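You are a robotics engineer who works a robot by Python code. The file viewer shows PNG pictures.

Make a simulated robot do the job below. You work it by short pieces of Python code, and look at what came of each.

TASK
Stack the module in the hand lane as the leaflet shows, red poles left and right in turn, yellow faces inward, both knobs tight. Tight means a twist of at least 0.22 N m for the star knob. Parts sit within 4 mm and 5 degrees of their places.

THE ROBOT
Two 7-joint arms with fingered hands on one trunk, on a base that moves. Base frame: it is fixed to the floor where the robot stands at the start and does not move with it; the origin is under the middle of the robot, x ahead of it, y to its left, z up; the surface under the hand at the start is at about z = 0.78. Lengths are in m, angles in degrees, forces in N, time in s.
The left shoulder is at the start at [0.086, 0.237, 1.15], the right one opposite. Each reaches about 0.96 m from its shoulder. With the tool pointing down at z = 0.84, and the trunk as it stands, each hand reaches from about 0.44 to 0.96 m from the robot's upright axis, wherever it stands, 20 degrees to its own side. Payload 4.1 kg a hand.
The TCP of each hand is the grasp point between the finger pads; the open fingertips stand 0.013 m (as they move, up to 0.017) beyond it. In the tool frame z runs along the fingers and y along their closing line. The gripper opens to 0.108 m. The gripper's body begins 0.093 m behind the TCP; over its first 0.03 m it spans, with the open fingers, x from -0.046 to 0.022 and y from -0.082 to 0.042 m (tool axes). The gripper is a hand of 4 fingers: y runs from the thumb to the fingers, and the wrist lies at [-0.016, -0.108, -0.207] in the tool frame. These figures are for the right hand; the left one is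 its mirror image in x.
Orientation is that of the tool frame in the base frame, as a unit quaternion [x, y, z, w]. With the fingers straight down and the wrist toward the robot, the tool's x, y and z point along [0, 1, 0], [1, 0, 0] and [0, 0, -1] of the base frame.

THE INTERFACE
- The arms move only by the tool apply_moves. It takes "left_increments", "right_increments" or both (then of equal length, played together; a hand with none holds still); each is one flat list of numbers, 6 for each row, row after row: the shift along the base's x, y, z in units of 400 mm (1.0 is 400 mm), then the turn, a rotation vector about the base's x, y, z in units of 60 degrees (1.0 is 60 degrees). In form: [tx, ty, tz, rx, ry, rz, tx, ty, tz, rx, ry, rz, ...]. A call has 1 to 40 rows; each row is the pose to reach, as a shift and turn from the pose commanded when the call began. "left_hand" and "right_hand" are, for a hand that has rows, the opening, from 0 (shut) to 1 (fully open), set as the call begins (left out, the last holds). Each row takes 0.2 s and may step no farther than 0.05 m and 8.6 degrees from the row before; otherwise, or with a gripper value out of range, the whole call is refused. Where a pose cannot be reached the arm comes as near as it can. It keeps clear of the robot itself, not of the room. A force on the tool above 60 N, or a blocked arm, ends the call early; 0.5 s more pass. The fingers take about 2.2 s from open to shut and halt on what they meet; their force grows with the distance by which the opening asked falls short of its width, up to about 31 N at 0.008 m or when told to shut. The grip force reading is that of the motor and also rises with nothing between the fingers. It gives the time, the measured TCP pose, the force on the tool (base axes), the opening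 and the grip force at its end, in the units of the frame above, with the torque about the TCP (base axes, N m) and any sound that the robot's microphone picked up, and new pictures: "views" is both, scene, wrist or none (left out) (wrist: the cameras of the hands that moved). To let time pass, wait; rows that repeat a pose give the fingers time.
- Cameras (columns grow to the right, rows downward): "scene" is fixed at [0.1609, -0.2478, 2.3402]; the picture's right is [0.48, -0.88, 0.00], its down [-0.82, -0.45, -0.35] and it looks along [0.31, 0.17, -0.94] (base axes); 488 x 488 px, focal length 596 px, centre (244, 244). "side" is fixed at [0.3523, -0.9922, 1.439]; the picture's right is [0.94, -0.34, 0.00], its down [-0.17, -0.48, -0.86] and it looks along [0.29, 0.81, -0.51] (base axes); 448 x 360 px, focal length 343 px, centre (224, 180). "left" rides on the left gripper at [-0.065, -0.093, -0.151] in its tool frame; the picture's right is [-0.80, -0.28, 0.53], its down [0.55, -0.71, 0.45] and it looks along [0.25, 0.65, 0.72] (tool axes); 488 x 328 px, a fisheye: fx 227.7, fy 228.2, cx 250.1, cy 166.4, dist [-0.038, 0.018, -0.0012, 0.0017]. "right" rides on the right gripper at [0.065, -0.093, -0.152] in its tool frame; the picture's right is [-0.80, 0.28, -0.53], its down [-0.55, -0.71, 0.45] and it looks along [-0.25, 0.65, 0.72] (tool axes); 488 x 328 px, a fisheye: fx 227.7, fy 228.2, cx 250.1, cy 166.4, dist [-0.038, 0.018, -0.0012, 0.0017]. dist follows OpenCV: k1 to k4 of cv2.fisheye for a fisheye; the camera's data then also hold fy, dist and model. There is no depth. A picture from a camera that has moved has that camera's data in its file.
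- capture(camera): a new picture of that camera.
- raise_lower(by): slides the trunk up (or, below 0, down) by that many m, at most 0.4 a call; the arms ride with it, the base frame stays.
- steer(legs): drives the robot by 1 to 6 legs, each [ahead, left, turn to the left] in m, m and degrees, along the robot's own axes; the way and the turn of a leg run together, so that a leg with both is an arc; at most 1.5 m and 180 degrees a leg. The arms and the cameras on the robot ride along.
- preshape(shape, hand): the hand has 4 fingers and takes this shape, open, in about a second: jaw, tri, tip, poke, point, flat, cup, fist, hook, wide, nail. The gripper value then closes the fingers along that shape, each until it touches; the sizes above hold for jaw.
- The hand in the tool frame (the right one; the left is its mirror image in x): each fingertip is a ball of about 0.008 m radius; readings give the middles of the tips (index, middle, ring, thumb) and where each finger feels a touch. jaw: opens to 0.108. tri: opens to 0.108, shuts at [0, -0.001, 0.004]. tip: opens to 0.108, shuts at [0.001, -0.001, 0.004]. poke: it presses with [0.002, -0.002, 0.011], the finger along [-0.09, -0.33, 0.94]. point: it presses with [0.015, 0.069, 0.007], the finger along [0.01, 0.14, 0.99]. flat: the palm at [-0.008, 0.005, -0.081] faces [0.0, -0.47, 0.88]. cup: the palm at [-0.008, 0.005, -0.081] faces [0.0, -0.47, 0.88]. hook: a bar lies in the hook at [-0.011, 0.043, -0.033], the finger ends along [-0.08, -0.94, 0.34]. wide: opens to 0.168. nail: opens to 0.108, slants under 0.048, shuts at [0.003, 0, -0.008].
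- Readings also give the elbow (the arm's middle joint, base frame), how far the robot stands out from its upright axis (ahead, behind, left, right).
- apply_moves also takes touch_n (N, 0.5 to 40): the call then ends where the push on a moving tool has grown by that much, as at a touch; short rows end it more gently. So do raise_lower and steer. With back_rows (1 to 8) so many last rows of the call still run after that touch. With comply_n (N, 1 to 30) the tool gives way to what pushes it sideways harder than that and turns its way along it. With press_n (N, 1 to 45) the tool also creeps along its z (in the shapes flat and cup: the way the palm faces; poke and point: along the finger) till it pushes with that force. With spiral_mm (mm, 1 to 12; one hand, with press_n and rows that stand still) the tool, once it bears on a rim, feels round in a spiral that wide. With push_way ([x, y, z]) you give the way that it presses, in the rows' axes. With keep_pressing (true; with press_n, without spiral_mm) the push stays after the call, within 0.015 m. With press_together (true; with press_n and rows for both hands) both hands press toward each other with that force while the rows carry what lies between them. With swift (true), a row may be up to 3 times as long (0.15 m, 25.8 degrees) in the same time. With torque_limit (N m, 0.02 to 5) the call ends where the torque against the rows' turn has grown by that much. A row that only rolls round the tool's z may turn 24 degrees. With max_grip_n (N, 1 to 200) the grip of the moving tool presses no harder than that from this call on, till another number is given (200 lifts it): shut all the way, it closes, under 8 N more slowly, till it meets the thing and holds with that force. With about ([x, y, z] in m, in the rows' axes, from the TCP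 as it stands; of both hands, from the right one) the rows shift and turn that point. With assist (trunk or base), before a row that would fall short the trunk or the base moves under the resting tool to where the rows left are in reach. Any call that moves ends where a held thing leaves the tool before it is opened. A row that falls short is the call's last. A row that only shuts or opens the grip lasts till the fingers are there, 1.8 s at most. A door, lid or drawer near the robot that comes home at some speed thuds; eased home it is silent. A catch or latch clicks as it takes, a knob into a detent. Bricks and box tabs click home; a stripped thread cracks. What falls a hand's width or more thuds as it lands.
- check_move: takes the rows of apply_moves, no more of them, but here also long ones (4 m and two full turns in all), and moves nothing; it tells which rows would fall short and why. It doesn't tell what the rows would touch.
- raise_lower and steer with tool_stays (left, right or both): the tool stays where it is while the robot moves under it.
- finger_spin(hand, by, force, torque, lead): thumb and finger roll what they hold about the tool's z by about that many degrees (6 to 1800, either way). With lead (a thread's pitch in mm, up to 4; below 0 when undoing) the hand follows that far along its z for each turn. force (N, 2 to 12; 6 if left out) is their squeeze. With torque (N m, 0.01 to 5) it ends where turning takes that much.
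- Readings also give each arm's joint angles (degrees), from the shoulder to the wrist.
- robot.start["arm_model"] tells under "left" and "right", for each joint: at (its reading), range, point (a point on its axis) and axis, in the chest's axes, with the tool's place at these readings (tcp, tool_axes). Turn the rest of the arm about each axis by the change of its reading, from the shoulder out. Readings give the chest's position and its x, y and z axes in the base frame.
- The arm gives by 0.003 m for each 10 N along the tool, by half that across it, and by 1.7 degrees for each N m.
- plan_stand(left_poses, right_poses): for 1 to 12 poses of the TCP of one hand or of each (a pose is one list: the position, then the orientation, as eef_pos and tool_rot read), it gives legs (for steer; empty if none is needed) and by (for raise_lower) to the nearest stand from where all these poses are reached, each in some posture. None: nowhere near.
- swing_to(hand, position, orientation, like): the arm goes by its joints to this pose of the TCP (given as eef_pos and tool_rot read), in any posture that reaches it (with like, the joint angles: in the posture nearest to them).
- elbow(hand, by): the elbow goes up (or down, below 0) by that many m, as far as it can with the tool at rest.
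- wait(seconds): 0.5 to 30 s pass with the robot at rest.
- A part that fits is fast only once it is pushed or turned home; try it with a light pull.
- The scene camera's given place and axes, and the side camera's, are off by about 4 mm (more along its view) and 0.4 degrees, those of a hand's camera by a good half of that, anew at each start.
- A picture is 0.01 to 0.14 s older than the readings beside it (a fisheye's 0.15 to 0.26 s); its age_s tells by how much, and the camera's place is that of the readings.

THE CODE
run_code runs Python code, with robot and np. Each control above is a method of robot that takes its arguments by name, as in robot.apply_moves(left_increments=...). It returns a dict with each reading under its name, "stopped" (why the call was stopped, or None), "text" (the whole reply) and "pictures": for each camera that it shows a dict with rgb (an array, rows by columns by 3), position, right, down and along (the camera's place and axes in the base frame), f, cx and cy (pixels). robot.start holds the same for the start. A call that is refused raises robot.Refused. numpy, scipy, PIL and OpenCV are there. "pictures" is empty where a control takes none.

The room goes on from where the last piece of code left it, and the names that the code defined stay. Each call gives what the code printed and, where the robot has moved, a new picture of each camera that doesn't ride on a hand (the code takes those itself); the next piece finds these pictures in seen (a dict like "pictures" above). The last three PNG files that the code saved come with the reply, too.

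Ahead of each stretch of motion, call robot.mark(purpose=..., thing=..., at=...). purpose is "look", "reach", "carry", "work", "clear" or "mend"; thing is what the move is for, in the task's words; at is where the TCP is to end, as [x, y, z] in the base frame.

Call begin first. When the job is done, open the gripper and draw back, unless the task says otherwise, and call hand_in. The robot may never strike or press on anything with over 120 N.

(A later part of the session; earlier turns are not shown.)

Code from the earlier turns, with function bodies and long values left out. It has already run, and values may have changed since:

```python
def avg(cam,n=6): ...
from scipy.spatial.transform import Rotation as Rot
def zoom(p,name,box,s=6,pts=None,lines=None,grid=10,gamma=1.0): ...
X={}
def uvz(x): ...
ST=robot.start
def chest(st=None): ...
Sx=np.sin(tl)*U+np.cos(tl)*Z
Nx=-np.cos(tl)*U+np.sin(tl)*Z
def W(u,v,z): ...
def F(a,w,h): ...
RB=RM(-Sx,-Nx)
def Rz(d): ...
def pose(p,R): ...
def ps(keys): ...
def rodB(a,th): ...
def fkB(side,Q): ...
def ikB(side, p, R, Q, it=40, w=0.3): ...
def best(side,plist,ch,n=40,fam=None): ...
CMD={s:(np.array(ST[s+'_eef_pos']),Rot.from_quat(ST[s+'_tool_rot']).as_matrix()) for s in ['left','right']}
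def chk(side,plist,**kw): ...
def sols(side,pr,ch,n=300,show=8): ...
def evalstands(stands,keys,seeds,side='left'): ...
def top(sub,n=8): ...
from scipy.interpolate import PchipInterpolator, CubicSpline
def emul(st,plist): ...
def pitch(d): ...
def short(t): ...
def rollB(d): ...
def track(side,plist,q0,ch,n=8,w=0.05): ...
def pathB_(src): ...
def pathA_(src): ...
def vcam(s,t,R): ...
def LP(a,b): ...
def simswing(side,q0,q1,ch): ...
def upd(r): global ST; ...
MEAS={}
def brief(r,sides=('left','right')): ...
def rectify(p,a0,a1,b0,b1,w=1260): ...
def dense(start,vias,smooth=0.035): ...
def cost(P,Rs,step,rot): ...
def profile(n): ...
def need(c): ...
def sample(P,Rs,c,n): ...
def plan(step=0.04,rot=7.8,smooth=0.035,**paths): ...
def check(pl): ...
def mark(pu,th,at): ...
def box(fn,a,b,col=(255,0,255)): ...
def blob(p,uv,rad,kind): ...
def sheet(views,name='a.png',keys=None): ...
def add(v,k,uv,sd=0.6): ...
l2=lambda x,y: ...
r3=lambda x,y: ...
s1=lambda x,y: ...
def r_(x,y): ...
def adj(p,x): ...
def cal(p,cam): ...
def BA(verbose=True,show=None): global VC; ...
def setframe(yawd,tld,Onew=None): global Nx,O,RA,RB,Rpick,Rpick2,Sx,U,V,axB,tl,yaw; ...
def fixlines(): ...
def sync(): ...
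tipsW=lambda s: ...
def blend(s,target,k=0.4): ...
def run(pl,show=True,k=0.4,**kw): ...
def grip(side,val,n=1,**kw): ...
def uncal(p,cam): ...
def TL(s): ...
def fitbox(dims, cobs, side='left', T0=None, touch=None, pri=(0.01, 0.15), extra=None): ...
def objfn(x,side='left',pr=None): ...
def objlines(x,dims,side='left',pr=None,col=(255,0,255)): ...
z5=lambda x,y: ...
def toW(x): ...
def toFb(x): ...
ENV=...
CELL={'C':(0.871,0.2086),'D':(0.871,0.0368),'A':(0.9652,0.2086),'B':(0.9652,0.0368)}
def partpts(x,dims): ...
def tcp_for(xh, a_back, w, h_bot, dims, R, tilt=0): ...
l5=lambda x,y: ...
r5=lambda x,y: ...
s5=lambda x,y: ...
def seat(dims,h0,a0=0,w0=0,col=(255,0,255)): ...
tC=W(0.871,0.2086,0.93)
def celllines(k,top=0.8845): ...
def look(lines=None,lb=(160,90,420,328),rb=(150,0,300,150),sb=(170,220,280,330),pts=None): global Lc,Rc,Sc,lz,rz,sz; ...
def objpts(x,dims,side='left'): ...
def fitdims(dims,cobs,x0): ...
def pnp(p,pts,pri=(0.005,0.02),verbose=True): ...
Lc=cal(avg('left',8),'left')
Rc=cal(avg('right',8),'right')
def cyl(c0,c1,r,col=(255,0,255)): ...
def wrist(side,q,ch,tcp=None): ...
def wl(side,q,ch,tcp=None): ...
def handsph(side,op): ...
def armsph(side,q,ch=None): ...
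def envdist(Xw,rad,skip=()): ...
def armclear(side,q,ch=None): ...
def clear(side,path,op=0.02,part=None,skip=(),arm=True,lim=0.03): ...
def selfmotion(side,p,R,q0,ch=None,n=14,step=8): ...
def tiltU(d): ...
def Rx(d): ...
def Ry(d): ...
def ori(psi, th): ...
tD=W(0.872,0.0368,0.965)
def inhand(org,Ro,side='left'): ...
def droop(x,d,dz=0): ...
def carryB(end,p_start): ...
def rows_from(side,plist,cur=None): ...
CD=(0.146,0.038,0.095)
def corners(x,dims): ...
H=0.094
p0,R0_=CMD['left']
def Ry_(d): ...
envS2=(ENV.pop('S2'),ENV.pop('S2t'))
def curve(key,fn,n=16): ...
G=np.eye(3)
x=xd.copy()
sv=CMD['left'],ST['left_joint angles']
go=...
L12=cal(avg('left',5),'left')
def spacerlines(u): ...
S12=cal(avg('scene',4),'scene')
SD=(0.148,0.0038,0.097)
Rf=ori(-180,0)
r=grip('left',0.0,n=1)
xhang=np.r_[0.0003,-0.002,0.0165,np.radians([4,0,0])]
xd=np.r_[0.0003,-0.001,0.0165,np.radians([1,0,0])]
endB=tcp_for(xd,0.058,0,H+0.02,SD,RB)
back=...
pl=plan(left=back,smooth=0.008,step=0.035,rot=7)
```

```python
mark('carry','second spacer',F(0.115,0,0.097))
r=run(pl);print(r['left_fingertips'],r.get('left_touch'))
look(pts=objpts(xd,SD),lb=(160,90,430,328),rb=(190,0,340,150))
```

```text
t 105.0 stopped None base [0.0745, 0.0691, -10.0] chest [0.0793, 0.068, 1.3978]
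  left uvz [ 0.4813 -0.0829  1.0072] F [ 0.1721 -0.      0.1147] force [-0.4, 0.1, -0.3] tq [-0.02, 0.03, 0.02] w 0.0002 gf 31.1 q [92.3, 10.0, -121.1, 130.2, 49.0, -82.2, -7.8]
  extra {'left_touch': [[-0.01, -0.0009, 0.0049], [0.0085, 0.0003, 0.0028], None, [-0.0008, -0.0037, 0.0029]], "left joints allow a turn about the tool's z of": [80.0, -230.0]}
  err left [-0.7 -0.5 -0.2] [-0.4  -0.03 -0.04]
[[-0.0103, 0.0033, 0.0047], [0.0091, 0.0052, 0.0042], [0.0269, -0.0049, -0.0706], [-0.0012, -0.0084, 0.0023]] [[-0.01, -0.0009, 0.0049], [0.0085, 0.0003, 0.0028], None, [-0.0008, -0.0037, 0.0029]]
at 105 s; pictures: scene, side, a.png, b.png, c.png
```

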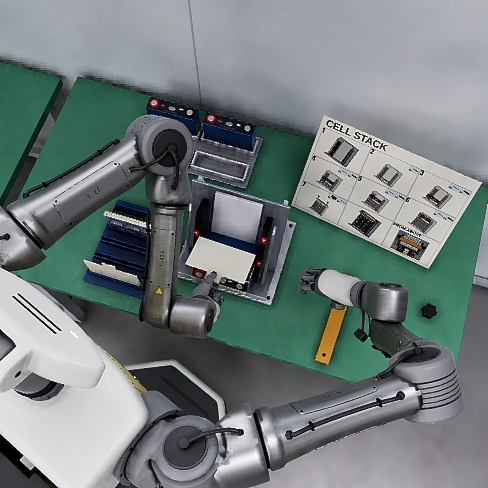

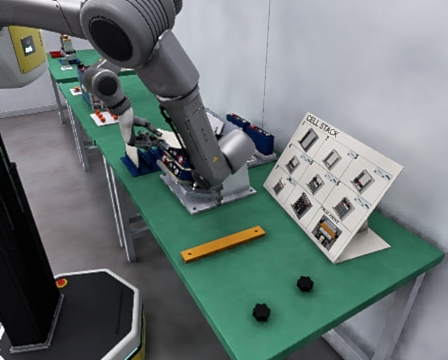

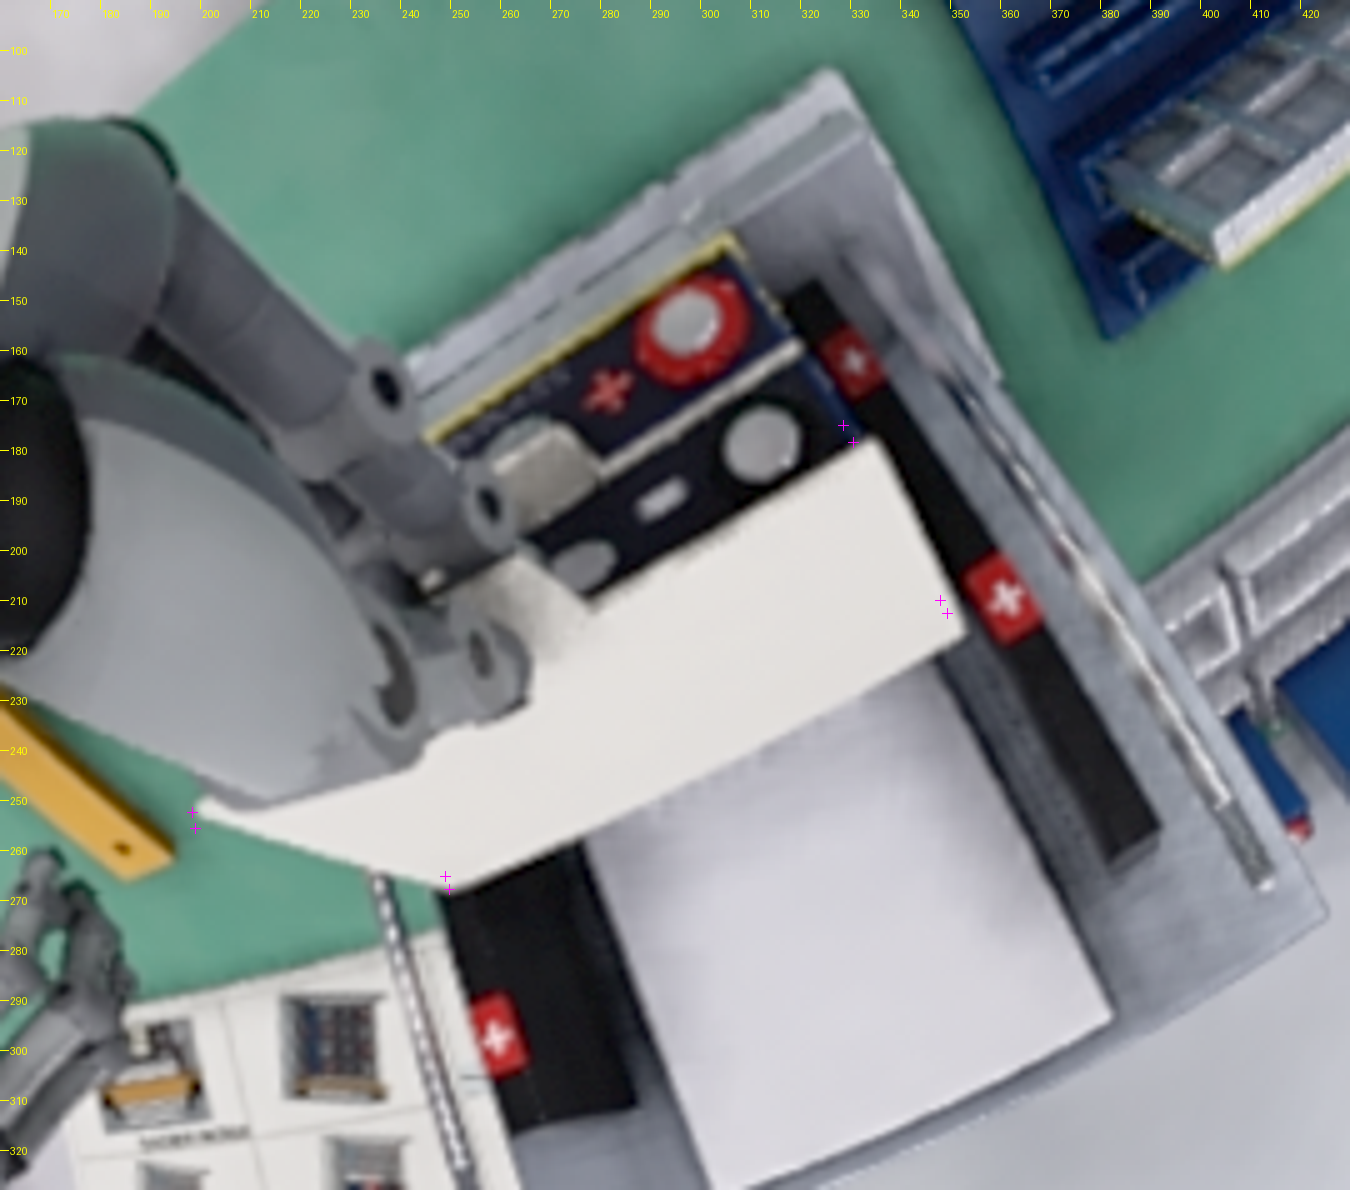

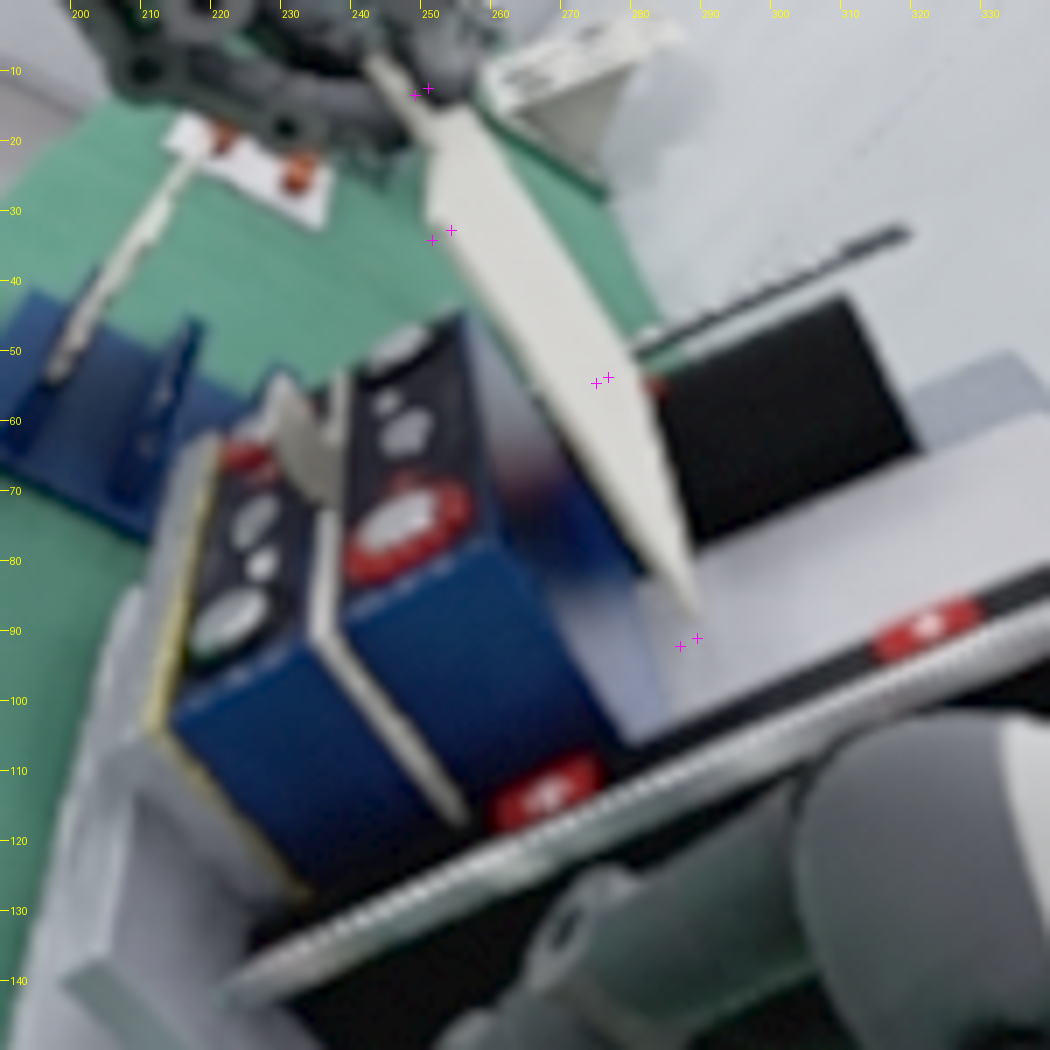

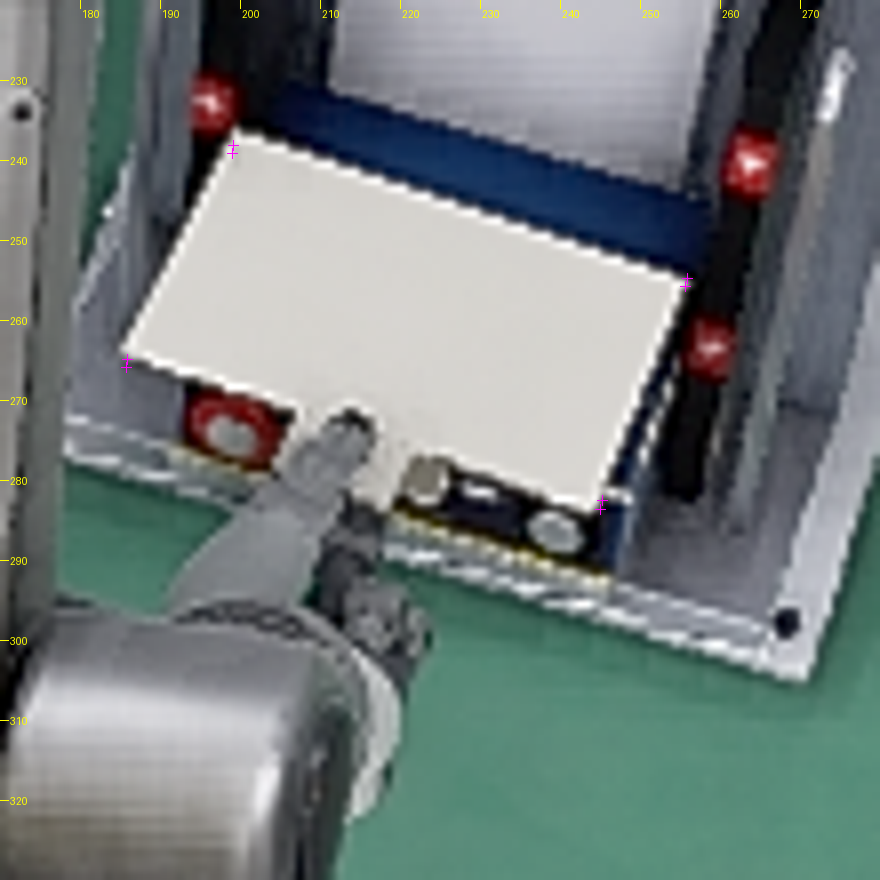

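```python
Lp=pnp(Lc,[(X['dotL1'],lz(853,361)),(X['dotL3'],lz(1007,599)),(X['dotR4'],lz(495,1037)),(X['rodLtop'],lz(1264,882)),(X['whiteTL'],lz(1114,1018))],pri=(0.003,0.004))
co=[(Lp,(-1,1,0),*lz(870,432)),(Lp,(-1,-1,0),*lz(880,447)),(Lp,(-1,-1,1),*lz(966,635)),(Lp,(1,-1,1),*lz(448,893)),(Lp,(1,-1,0),*lz(197,815)),
(Rc,(1,1,0),*rz(428,218)),(Rc,(1,-1,1),*rz(703,618)),(Rc,(-1,-1,1),*rz(638,365)),
(Sc,(-1,-1,1),*sz(236,125)),(Sc,(1,-1,1),*sz(689,280)),(Sc,(1,-1,0),*sz(598,503)),(Sc,(-1,-1,0),*sz(121,349))]
xh=fitbox(SD,co,T0=xd,pri=(0.004,0.06));corners(xh,SD)
assert np.abs(xh[:3]-xd[:3]).max()<0.005
v1=tcp_for(xh,0.052,0,H+0.009,SD,RB);v2=tcp_for(xh,0.012,0,H+0.003,SD,RB);v3=tcp_for(xh,0.0015,0,H+0.0005,SD,RB)
pl=plan(left=[v1,v2,v3],step=0.007,rot=2.5,smooth=0.004)
c=check(pl);print(len(pl['left']),c,clear('left',pl['left'],0.003,(xh,SD),arm=False,lim=0.02))
assert c.startswith('every')
mark('carry','second spacer',v3[0])
r=run(pl,touch_n=4);corners(xh,SD);print(r.get('left_touch'))
look(objlines(xh,SD),lb=(160,90,430,328),rb=(190,0,340,150))
```

```text
cam shift (a,w,h) mm [ 0.2 -2.7  0.7] rot deg [0.12 0.01 0.  ] res [-0.1  0.3 -0.9 -0.4  0.4 -0.1  0.8  0.6 -0.2 -0.3]
in hand mm [-0.3 -3.7 14.2] deg [2.88 1.16 1.69] sd [0.3 0.3 0.4] [0.26 0.22 0.19] res [ 0.8 -0.4  0.9  0.4  0.2 -0.4  0.6  0.5 -0.8  0.8 -1.3  0.9  1.2  0.6 -1.3 -0.2  0.7  1.4  0.4  0.  -0.3  1.4  1.1  0.1]
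(-1, 1, 0) [156.1  74.3 117.9]
(1, 1, 0) [159.6 -73.7 114.5]
(-1, 1, 1) [ 59.2  71.9 121. ]
(1, 1, 1) [ 62.6 -76.  117.5]
12 every row is in reach {'hand-stack': (0.1, 1.0), 'hand-tab': (8.6, 1.0), 'part-back': (10.5, 1.0), 'part-white': (1.5, 1.0), 'part-gL': (5.0, 0.57), 'part-gR': (5.0, 0.4), 'part-stack': (0.5, 1.0)}
t 109.1 stopped None base [0.0745, 0.0692, -10.0] chest [0.0794, 0.068, 1.3973]
  left uvz [ 0.5262 -0.0837  0.9621] F [ 0.1125 -0.0008  0.0925] force [0.7, -0.2, -0.6] tq [0.0, 0.0, 0.01] w 0.0002 gf 31.1 q [85.9, 14.4, -122.6, 122.1, 44.6, -77.7, -15.1]
  extra {'left_touch': [[-0.0103, -0.0007, 0.0039], [0.0093, 0.0, 0.0029], None, [-0.0004, -0.0039, 0.0026]], "left joints allow a turn about the tool's z of": [100.0, -230.0]}
  err left [-0.1 -0.2 -1. ] [ 0.42 -0.13  0.06]
(-1, 1, 0) [98.5 73.9 94. ]
(1, 1, 0) [ 97.9 -74.1  93.1]
(-1, 1, 1) [ 1.5 74.3 94.3]
(1, 1, 1) [  0.9 -73.7  93.5]
[[-0.0103, -0.0007, 0.0039], [0.0093, 0.0, 0.0029], None, [-0.0004, -0.0039, 0.0026]]
at 109 s; pictures: scene, side, a.png, b.png, c.png
```

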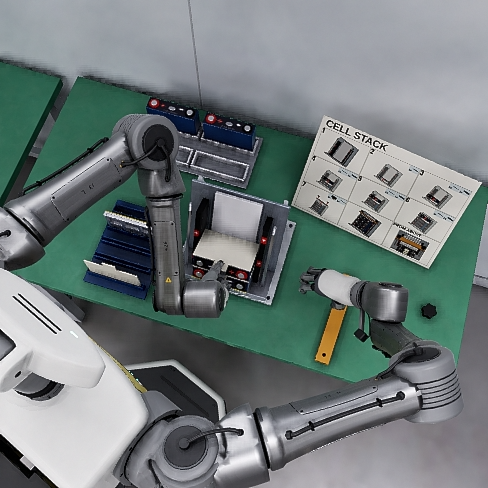

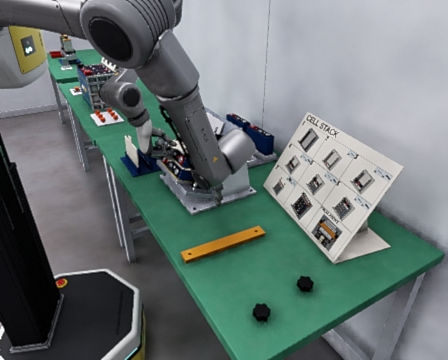

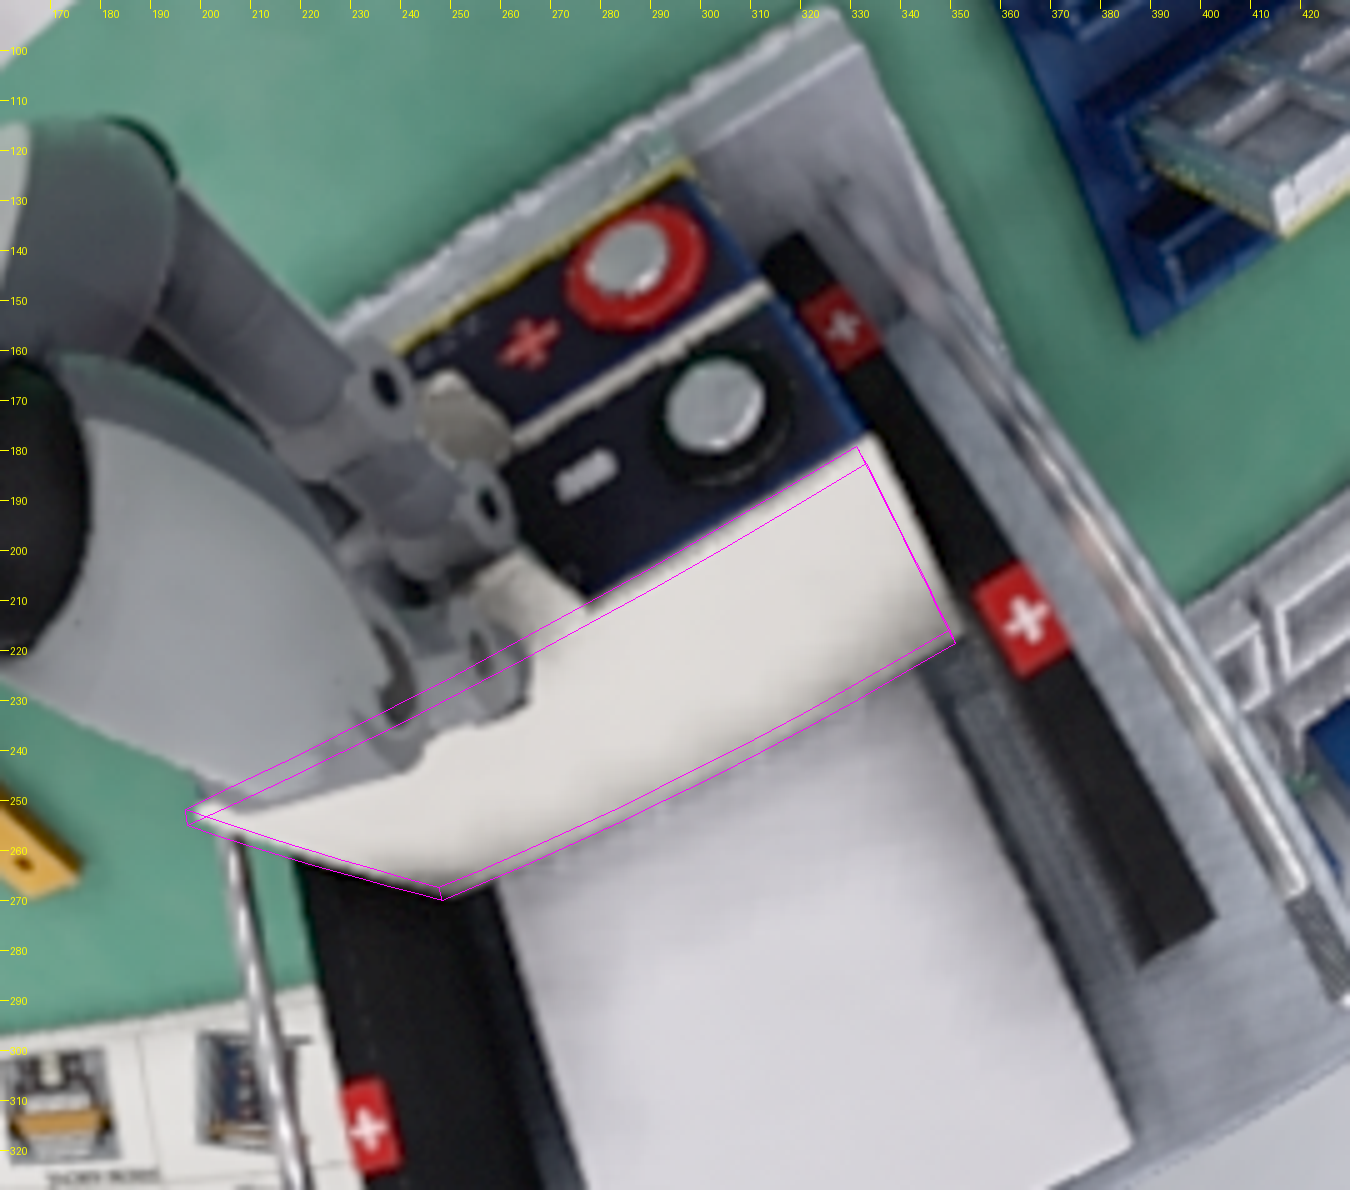

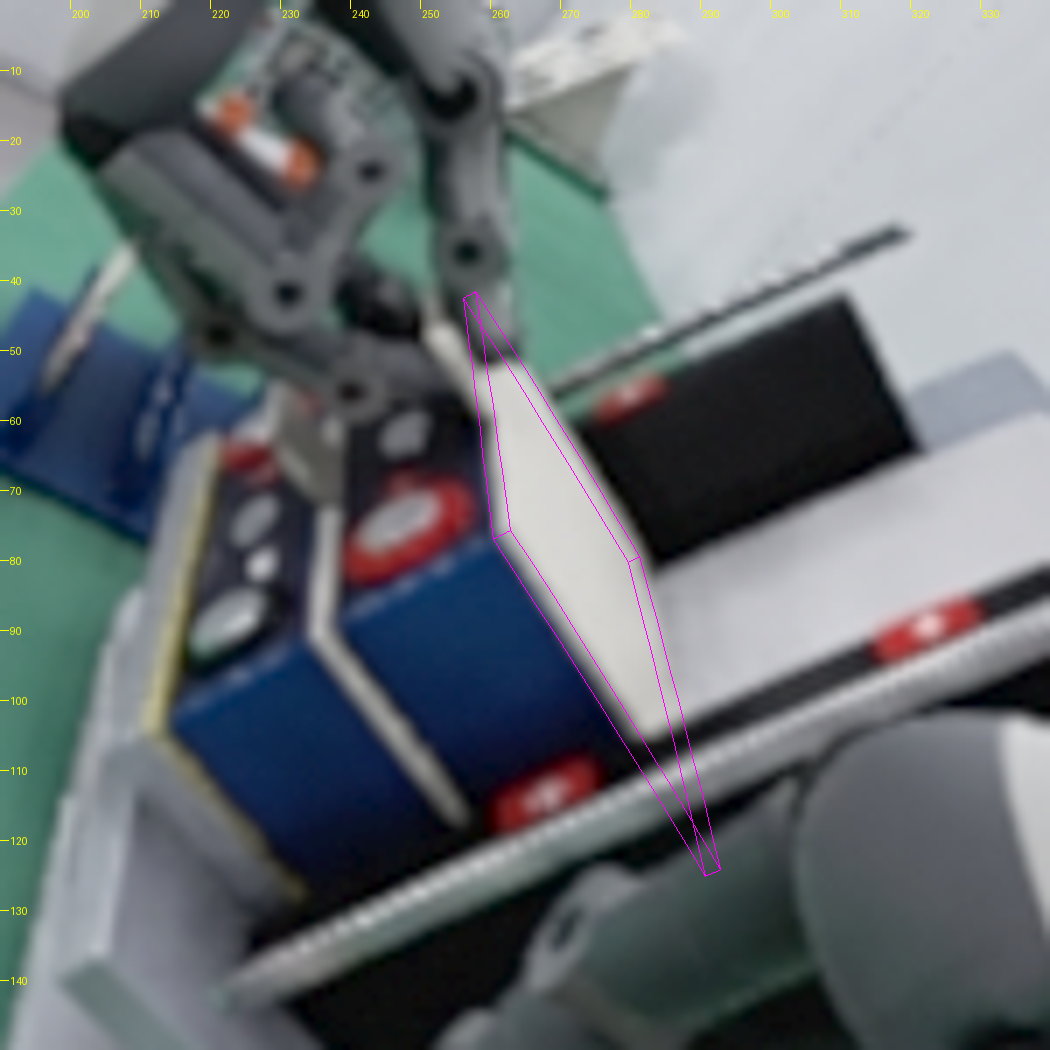

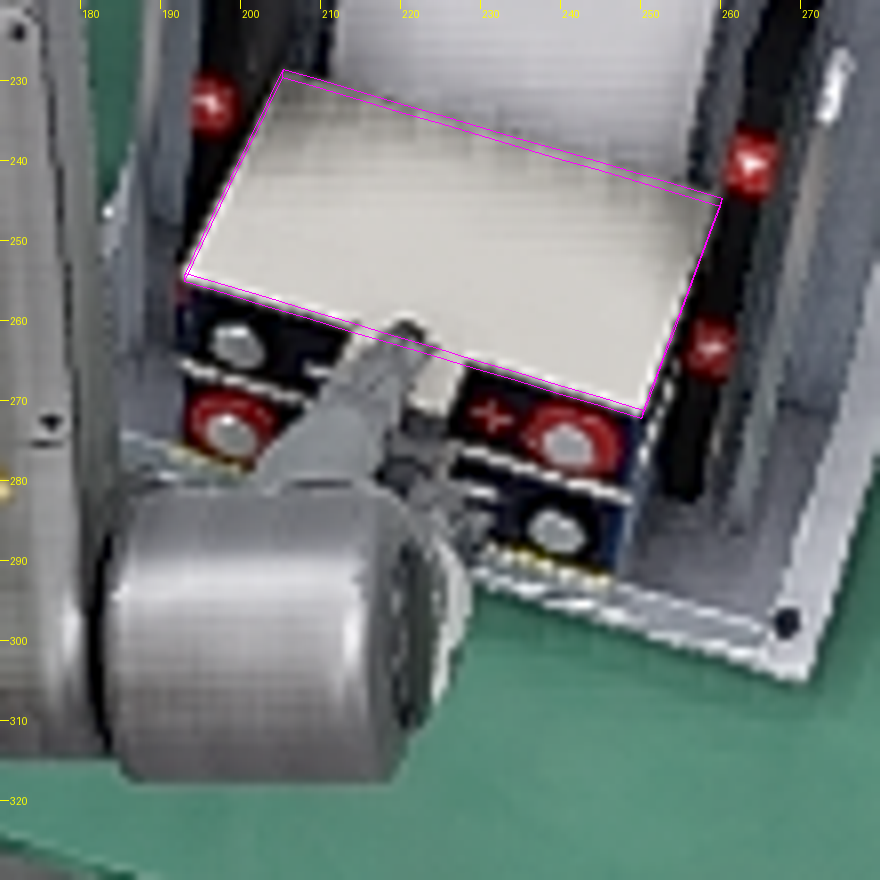

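```python
import inspect, time
print(uvz(tC),uvz(tD),CELL, xh, xd)
mark('clear','spacer',MEAS['left'][0]+0.04*Nx)
r=grip('left',0.18)
look(lines=seat(SD,0.094))
```

```text
[0.871  0.2086 0.93  ] [0.872  0.0368 0.965 ] {'C': (0.871, 0.2086), 'D': (0.871, 0.0368), 'A': (0.9652, 0.2086), 'B': (0.9652, 0.0368)} [-0.0003 -0.0037  0.0142  0.0502  0.0203  0.0295] [ 0.0003 -0.001   0.0165  0.0175  0.      0.    ]
t 110.8 stopped None base [0.0745, 0.0692, -10.0] chest [0.0792, 0.0682, 1.3974]
  left uvz [ 0.5276 -0.0829  0.963 ] F [0.1115 0.     0.0939] force [1.3, 1.5, 3.6] tq [-0.05, 0.08, -0.01] w 0.0203 gf 0.3 q [85.9, 14.5, -122.6, 122.2, 44.6, -77.7, -15.1]
  extra {'left_mean force': [0.16, 0.2, 0.77], 'left_touch': [None, [0.0088, 0.0411, -0.0056], None, None], 'right_mean force': [0.38, 0.04, 0.17], "left joints allow a turn about the tool's z of": [100.0, -230.0]}
  tips [[-0.0102, 0.0174, 0.0031], [0.0099, 0.0153, 0.0028], [0.0272, -0.0076, -0.0601], [0.0012, -0.0186, 0.0028]]
at 111 s; pictures: scene, side, a.png, b.png, c.png
```

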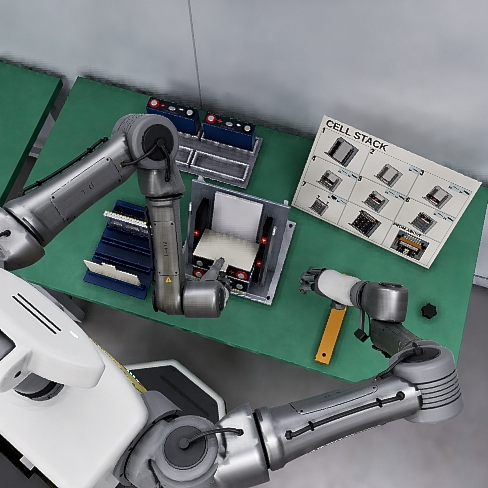

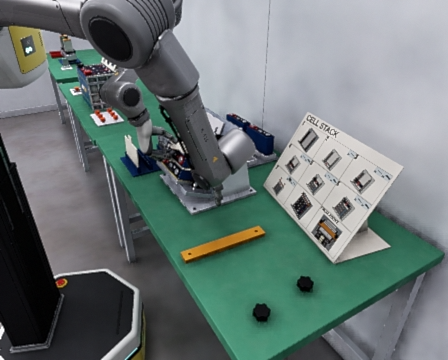

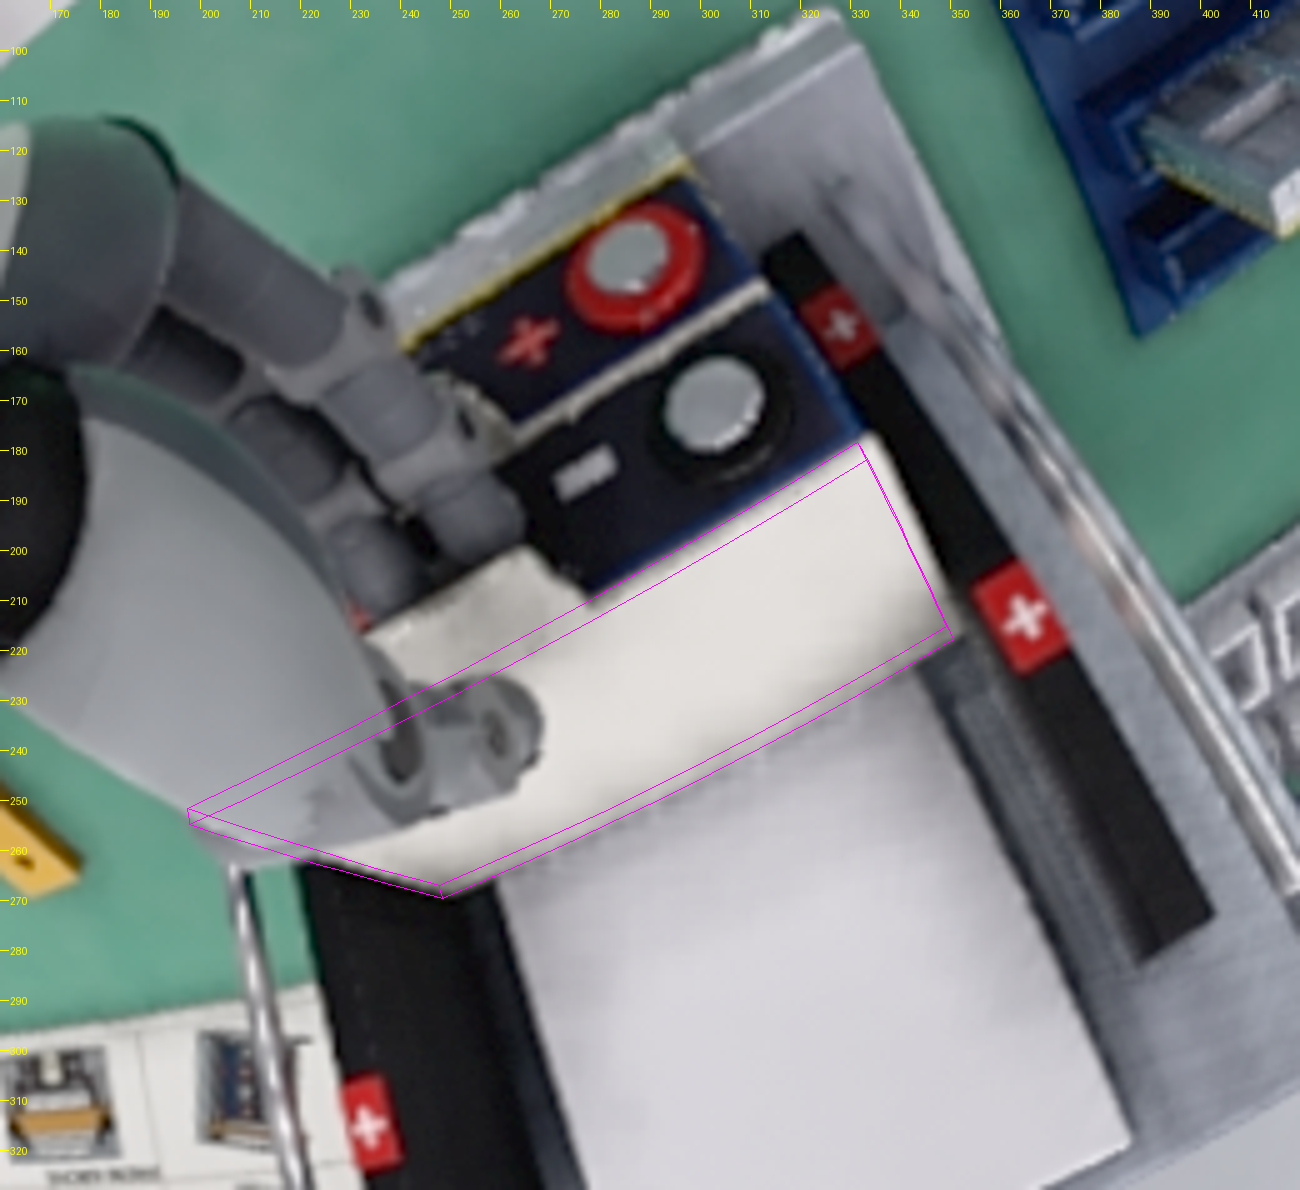

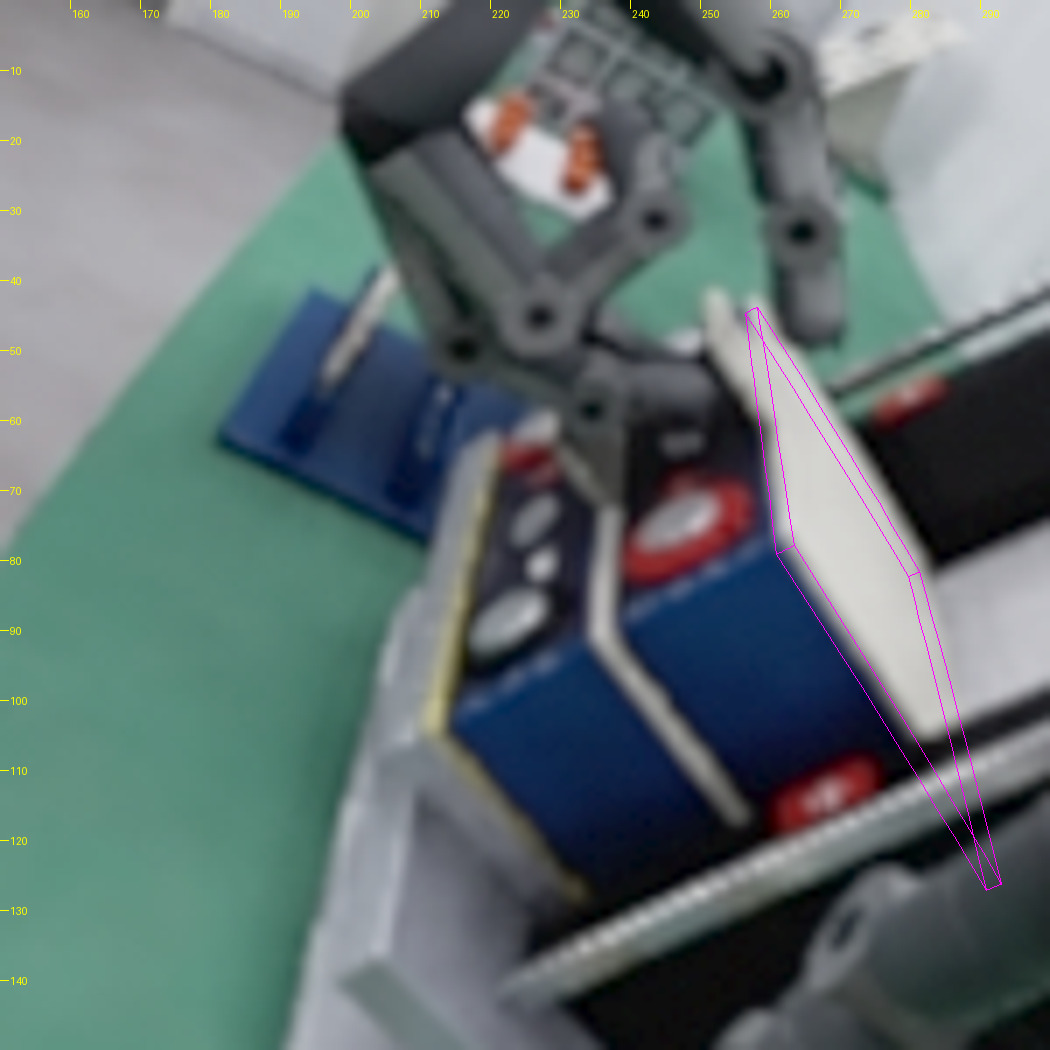

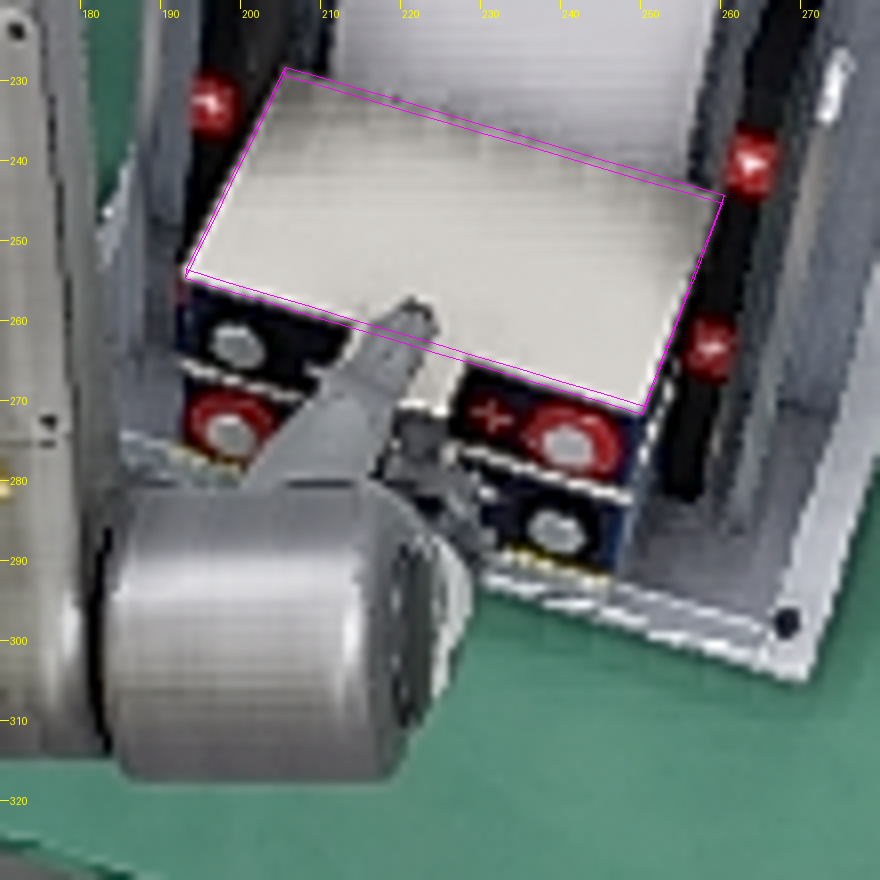

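```python
H=0.098
ENV['stack']=('F',(0,-0.074,0),(0.101,0.074,0.098))
ENV['tab2']=('F',(0,-0.018,0.094),(0.124,0.018,0.098))
p0,Rr=MEAS['left']
print('cur ori err',np.degrees(Rot.from_matrix(Rr@RB.T).as_rotvec()))
ret=[(p0+0.003*Sx+0.004*Nx,Rr),(p0+0.006*Sx+0.032*Nx,Rr)]
tA=W(0.9665,0.2086,0.935)
p1=ret[-1][0]
key=[np.r_[uvz(p1),-180,63],[0.505,-0.075,1.055,-172,48],[0.59,-0.035,1.12,-132,22],[0.72,0.05,1.125,-80,5],[0.865,0.155,1.07,-32,0],[0.955,0.205,0.985,-4,0],np.r_[uvz(tA),0,0]]
pth=curve(key,lambda k:(W(*k[:3]),ori(k[3],k[4])),24)
print(clear('left',ret+pth,op=0.065,skip=('tab','tab2','stack')))
for t in track('left',(ret+pth)[::2],ST['left_joint angles'],chest(),n=3): print(t)
print(chk('left',ret+pth))
```

```text
cur ori err [-1.2189  2.4133  1.7779]
{'q_end': [53.0, 53.0, -81.0, 66.0, 42.0, -38.0, 75.0], 'minmargin': 12}
(array([  85.,   15., -122.,  122.,   44.,  -78.,  -16.]), 22, np.float64(0.0), array([0.6 , 0.08, 1.36]))
(array([  88.,   16., -117.,  128.,   49.,  -80.,  -17.]), 16, np.float64(0.0), array([0.6 , 0.08, 1.38]))
(array([  90.,   23., -110.,  131.,   59.,  -76.,  -20.]), 13, np.float64(0.0), array([0.62, 0.11, 1.41]))
(array([  92.,   32., -102.,  132.,   73.,  -69.,  -24.]), 12, np.float64(0.0), array([0.63, 0.16, 1.45]))
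(array([ 91.,  46., -94., 127.,  90., -61., -27.]), 14, np.float64(0.0), array([0.64, 0.25, 1.47]))
(array([ 86.,  58., -90., 122.,  96., -53., -22.]), 19, np.float64(0.0), array([0.62, 0.34, 1.46]))
(array([ 80.,  69., -89., 120.,  92., -42.,  -8.]), 23, np.float64(0.0), array([0.6 , 0.41, 1.46]))
(array([ 75.,  75., -89., 116.,  77., -35.,  17.]), 25, np.float64(0.0), array([0.57, 0.45, 1.45]))
(array([ 66.,  75., -87., 107.,  57., -34.,  44.]), 30, np.float64(0.0), array([0.56, 0.47, 1.41]))
(array([ 60.,  70., -83.,  96.,  48., -38.,  61.]), 40, np.float64(0.0), array([0.57, 0.45, 1.38]))
(array([ 57.,  63., -82.,  81.,  44., -40.,  71.]), 53, np.float64(0.0), array([0.58, 0.42, 1.33]))
(array([ 55.,  58., -81.,  73.,  43., -40.,  74.]), 65, np.float64(0.0), array([0.59, 0.4 , 1.31]))
(array([ 54.,  54., -81.,  67.,  42., -39.,  75.]), 65, np.float64(0.0), array([0.59, 0.39, 1.29]))
every row is in reach
left fingertips at the last pose, as now bent (base frame): [[0.928, 0.381, 0.932], [0.922, 0.4, 0.933], [0.896, 0.412, 0.996], [0.89, 0.384, 0.933]]
at 111 s; pictures: scene, side
```

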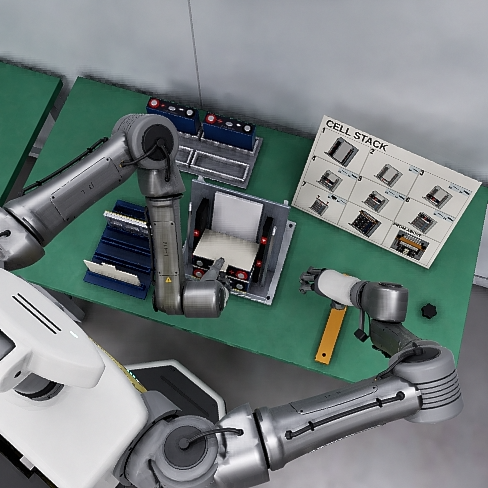

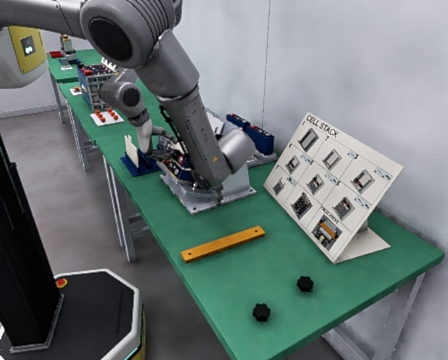

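```python
sync_l=None
CMD['left']=MEAS['left']
r=run(plan(left=ret,step=0.015,smooth=0.005))
mark('reach','cell',tA)
pl=plan(left=pth,smooth=0.01);print(len(pl['left']),check(pl))
r=run(pl,left_hand=0.6)
look(lines=celllines('A')+celllines('B'),lb=(150,90,410,328),sb=(130,80,270,190))
zoom(Rc,'b.png',(150,0,300,150),7,gamma=0.6,lines=seat(SD,0.094))
```

```text
t 111.8 stopped None base [0.0744, 0.0691, -10.0] chest [0.0789, 0.0677, 1.3973]
  left uvz [ 0.4986 -0.0834  0.9816] F [ 0.1457 -0.0005  0.0987] force [-0.2, -0.1, 0.0] tq [0.04, -0.01, -0.02] w 0.021 gf 0.0 q [87.1, 12.8, -120.6, 126.0, 46.6, -81.3, -12.1]
  extra {"left joints allow a turn about the tool's z of": [90.0, -230.0]}
  err left [-2.3 -1.  -0.2] [ 0. -0. -0.]
29 every row is in reach
t 118.7 stopped None base [0.0745, 0.0691, -10.0] chest [0.0809, 0.0693, 1.3974]
  left uvz [0.9641 0.2074 0.9355] F [-0.2965  0.2903  0.2513] force [-0.3, -0.2, -1.0] tq [-0.01, 0.01, -0.01] w 0.0634 gf 0.0 q [53.8, 54.9, -83.1, 68.9, 39.9, -38.4, 78.4]
  extra {"left joints allow a turn about the tool's z of": [20.0, -70.0]}
  err left [-2.1 -1.6  0.5] [-0.16 -0.02 -0.03]
at 119 s; pictures: scene, side, a.png, c.png, b.png
```

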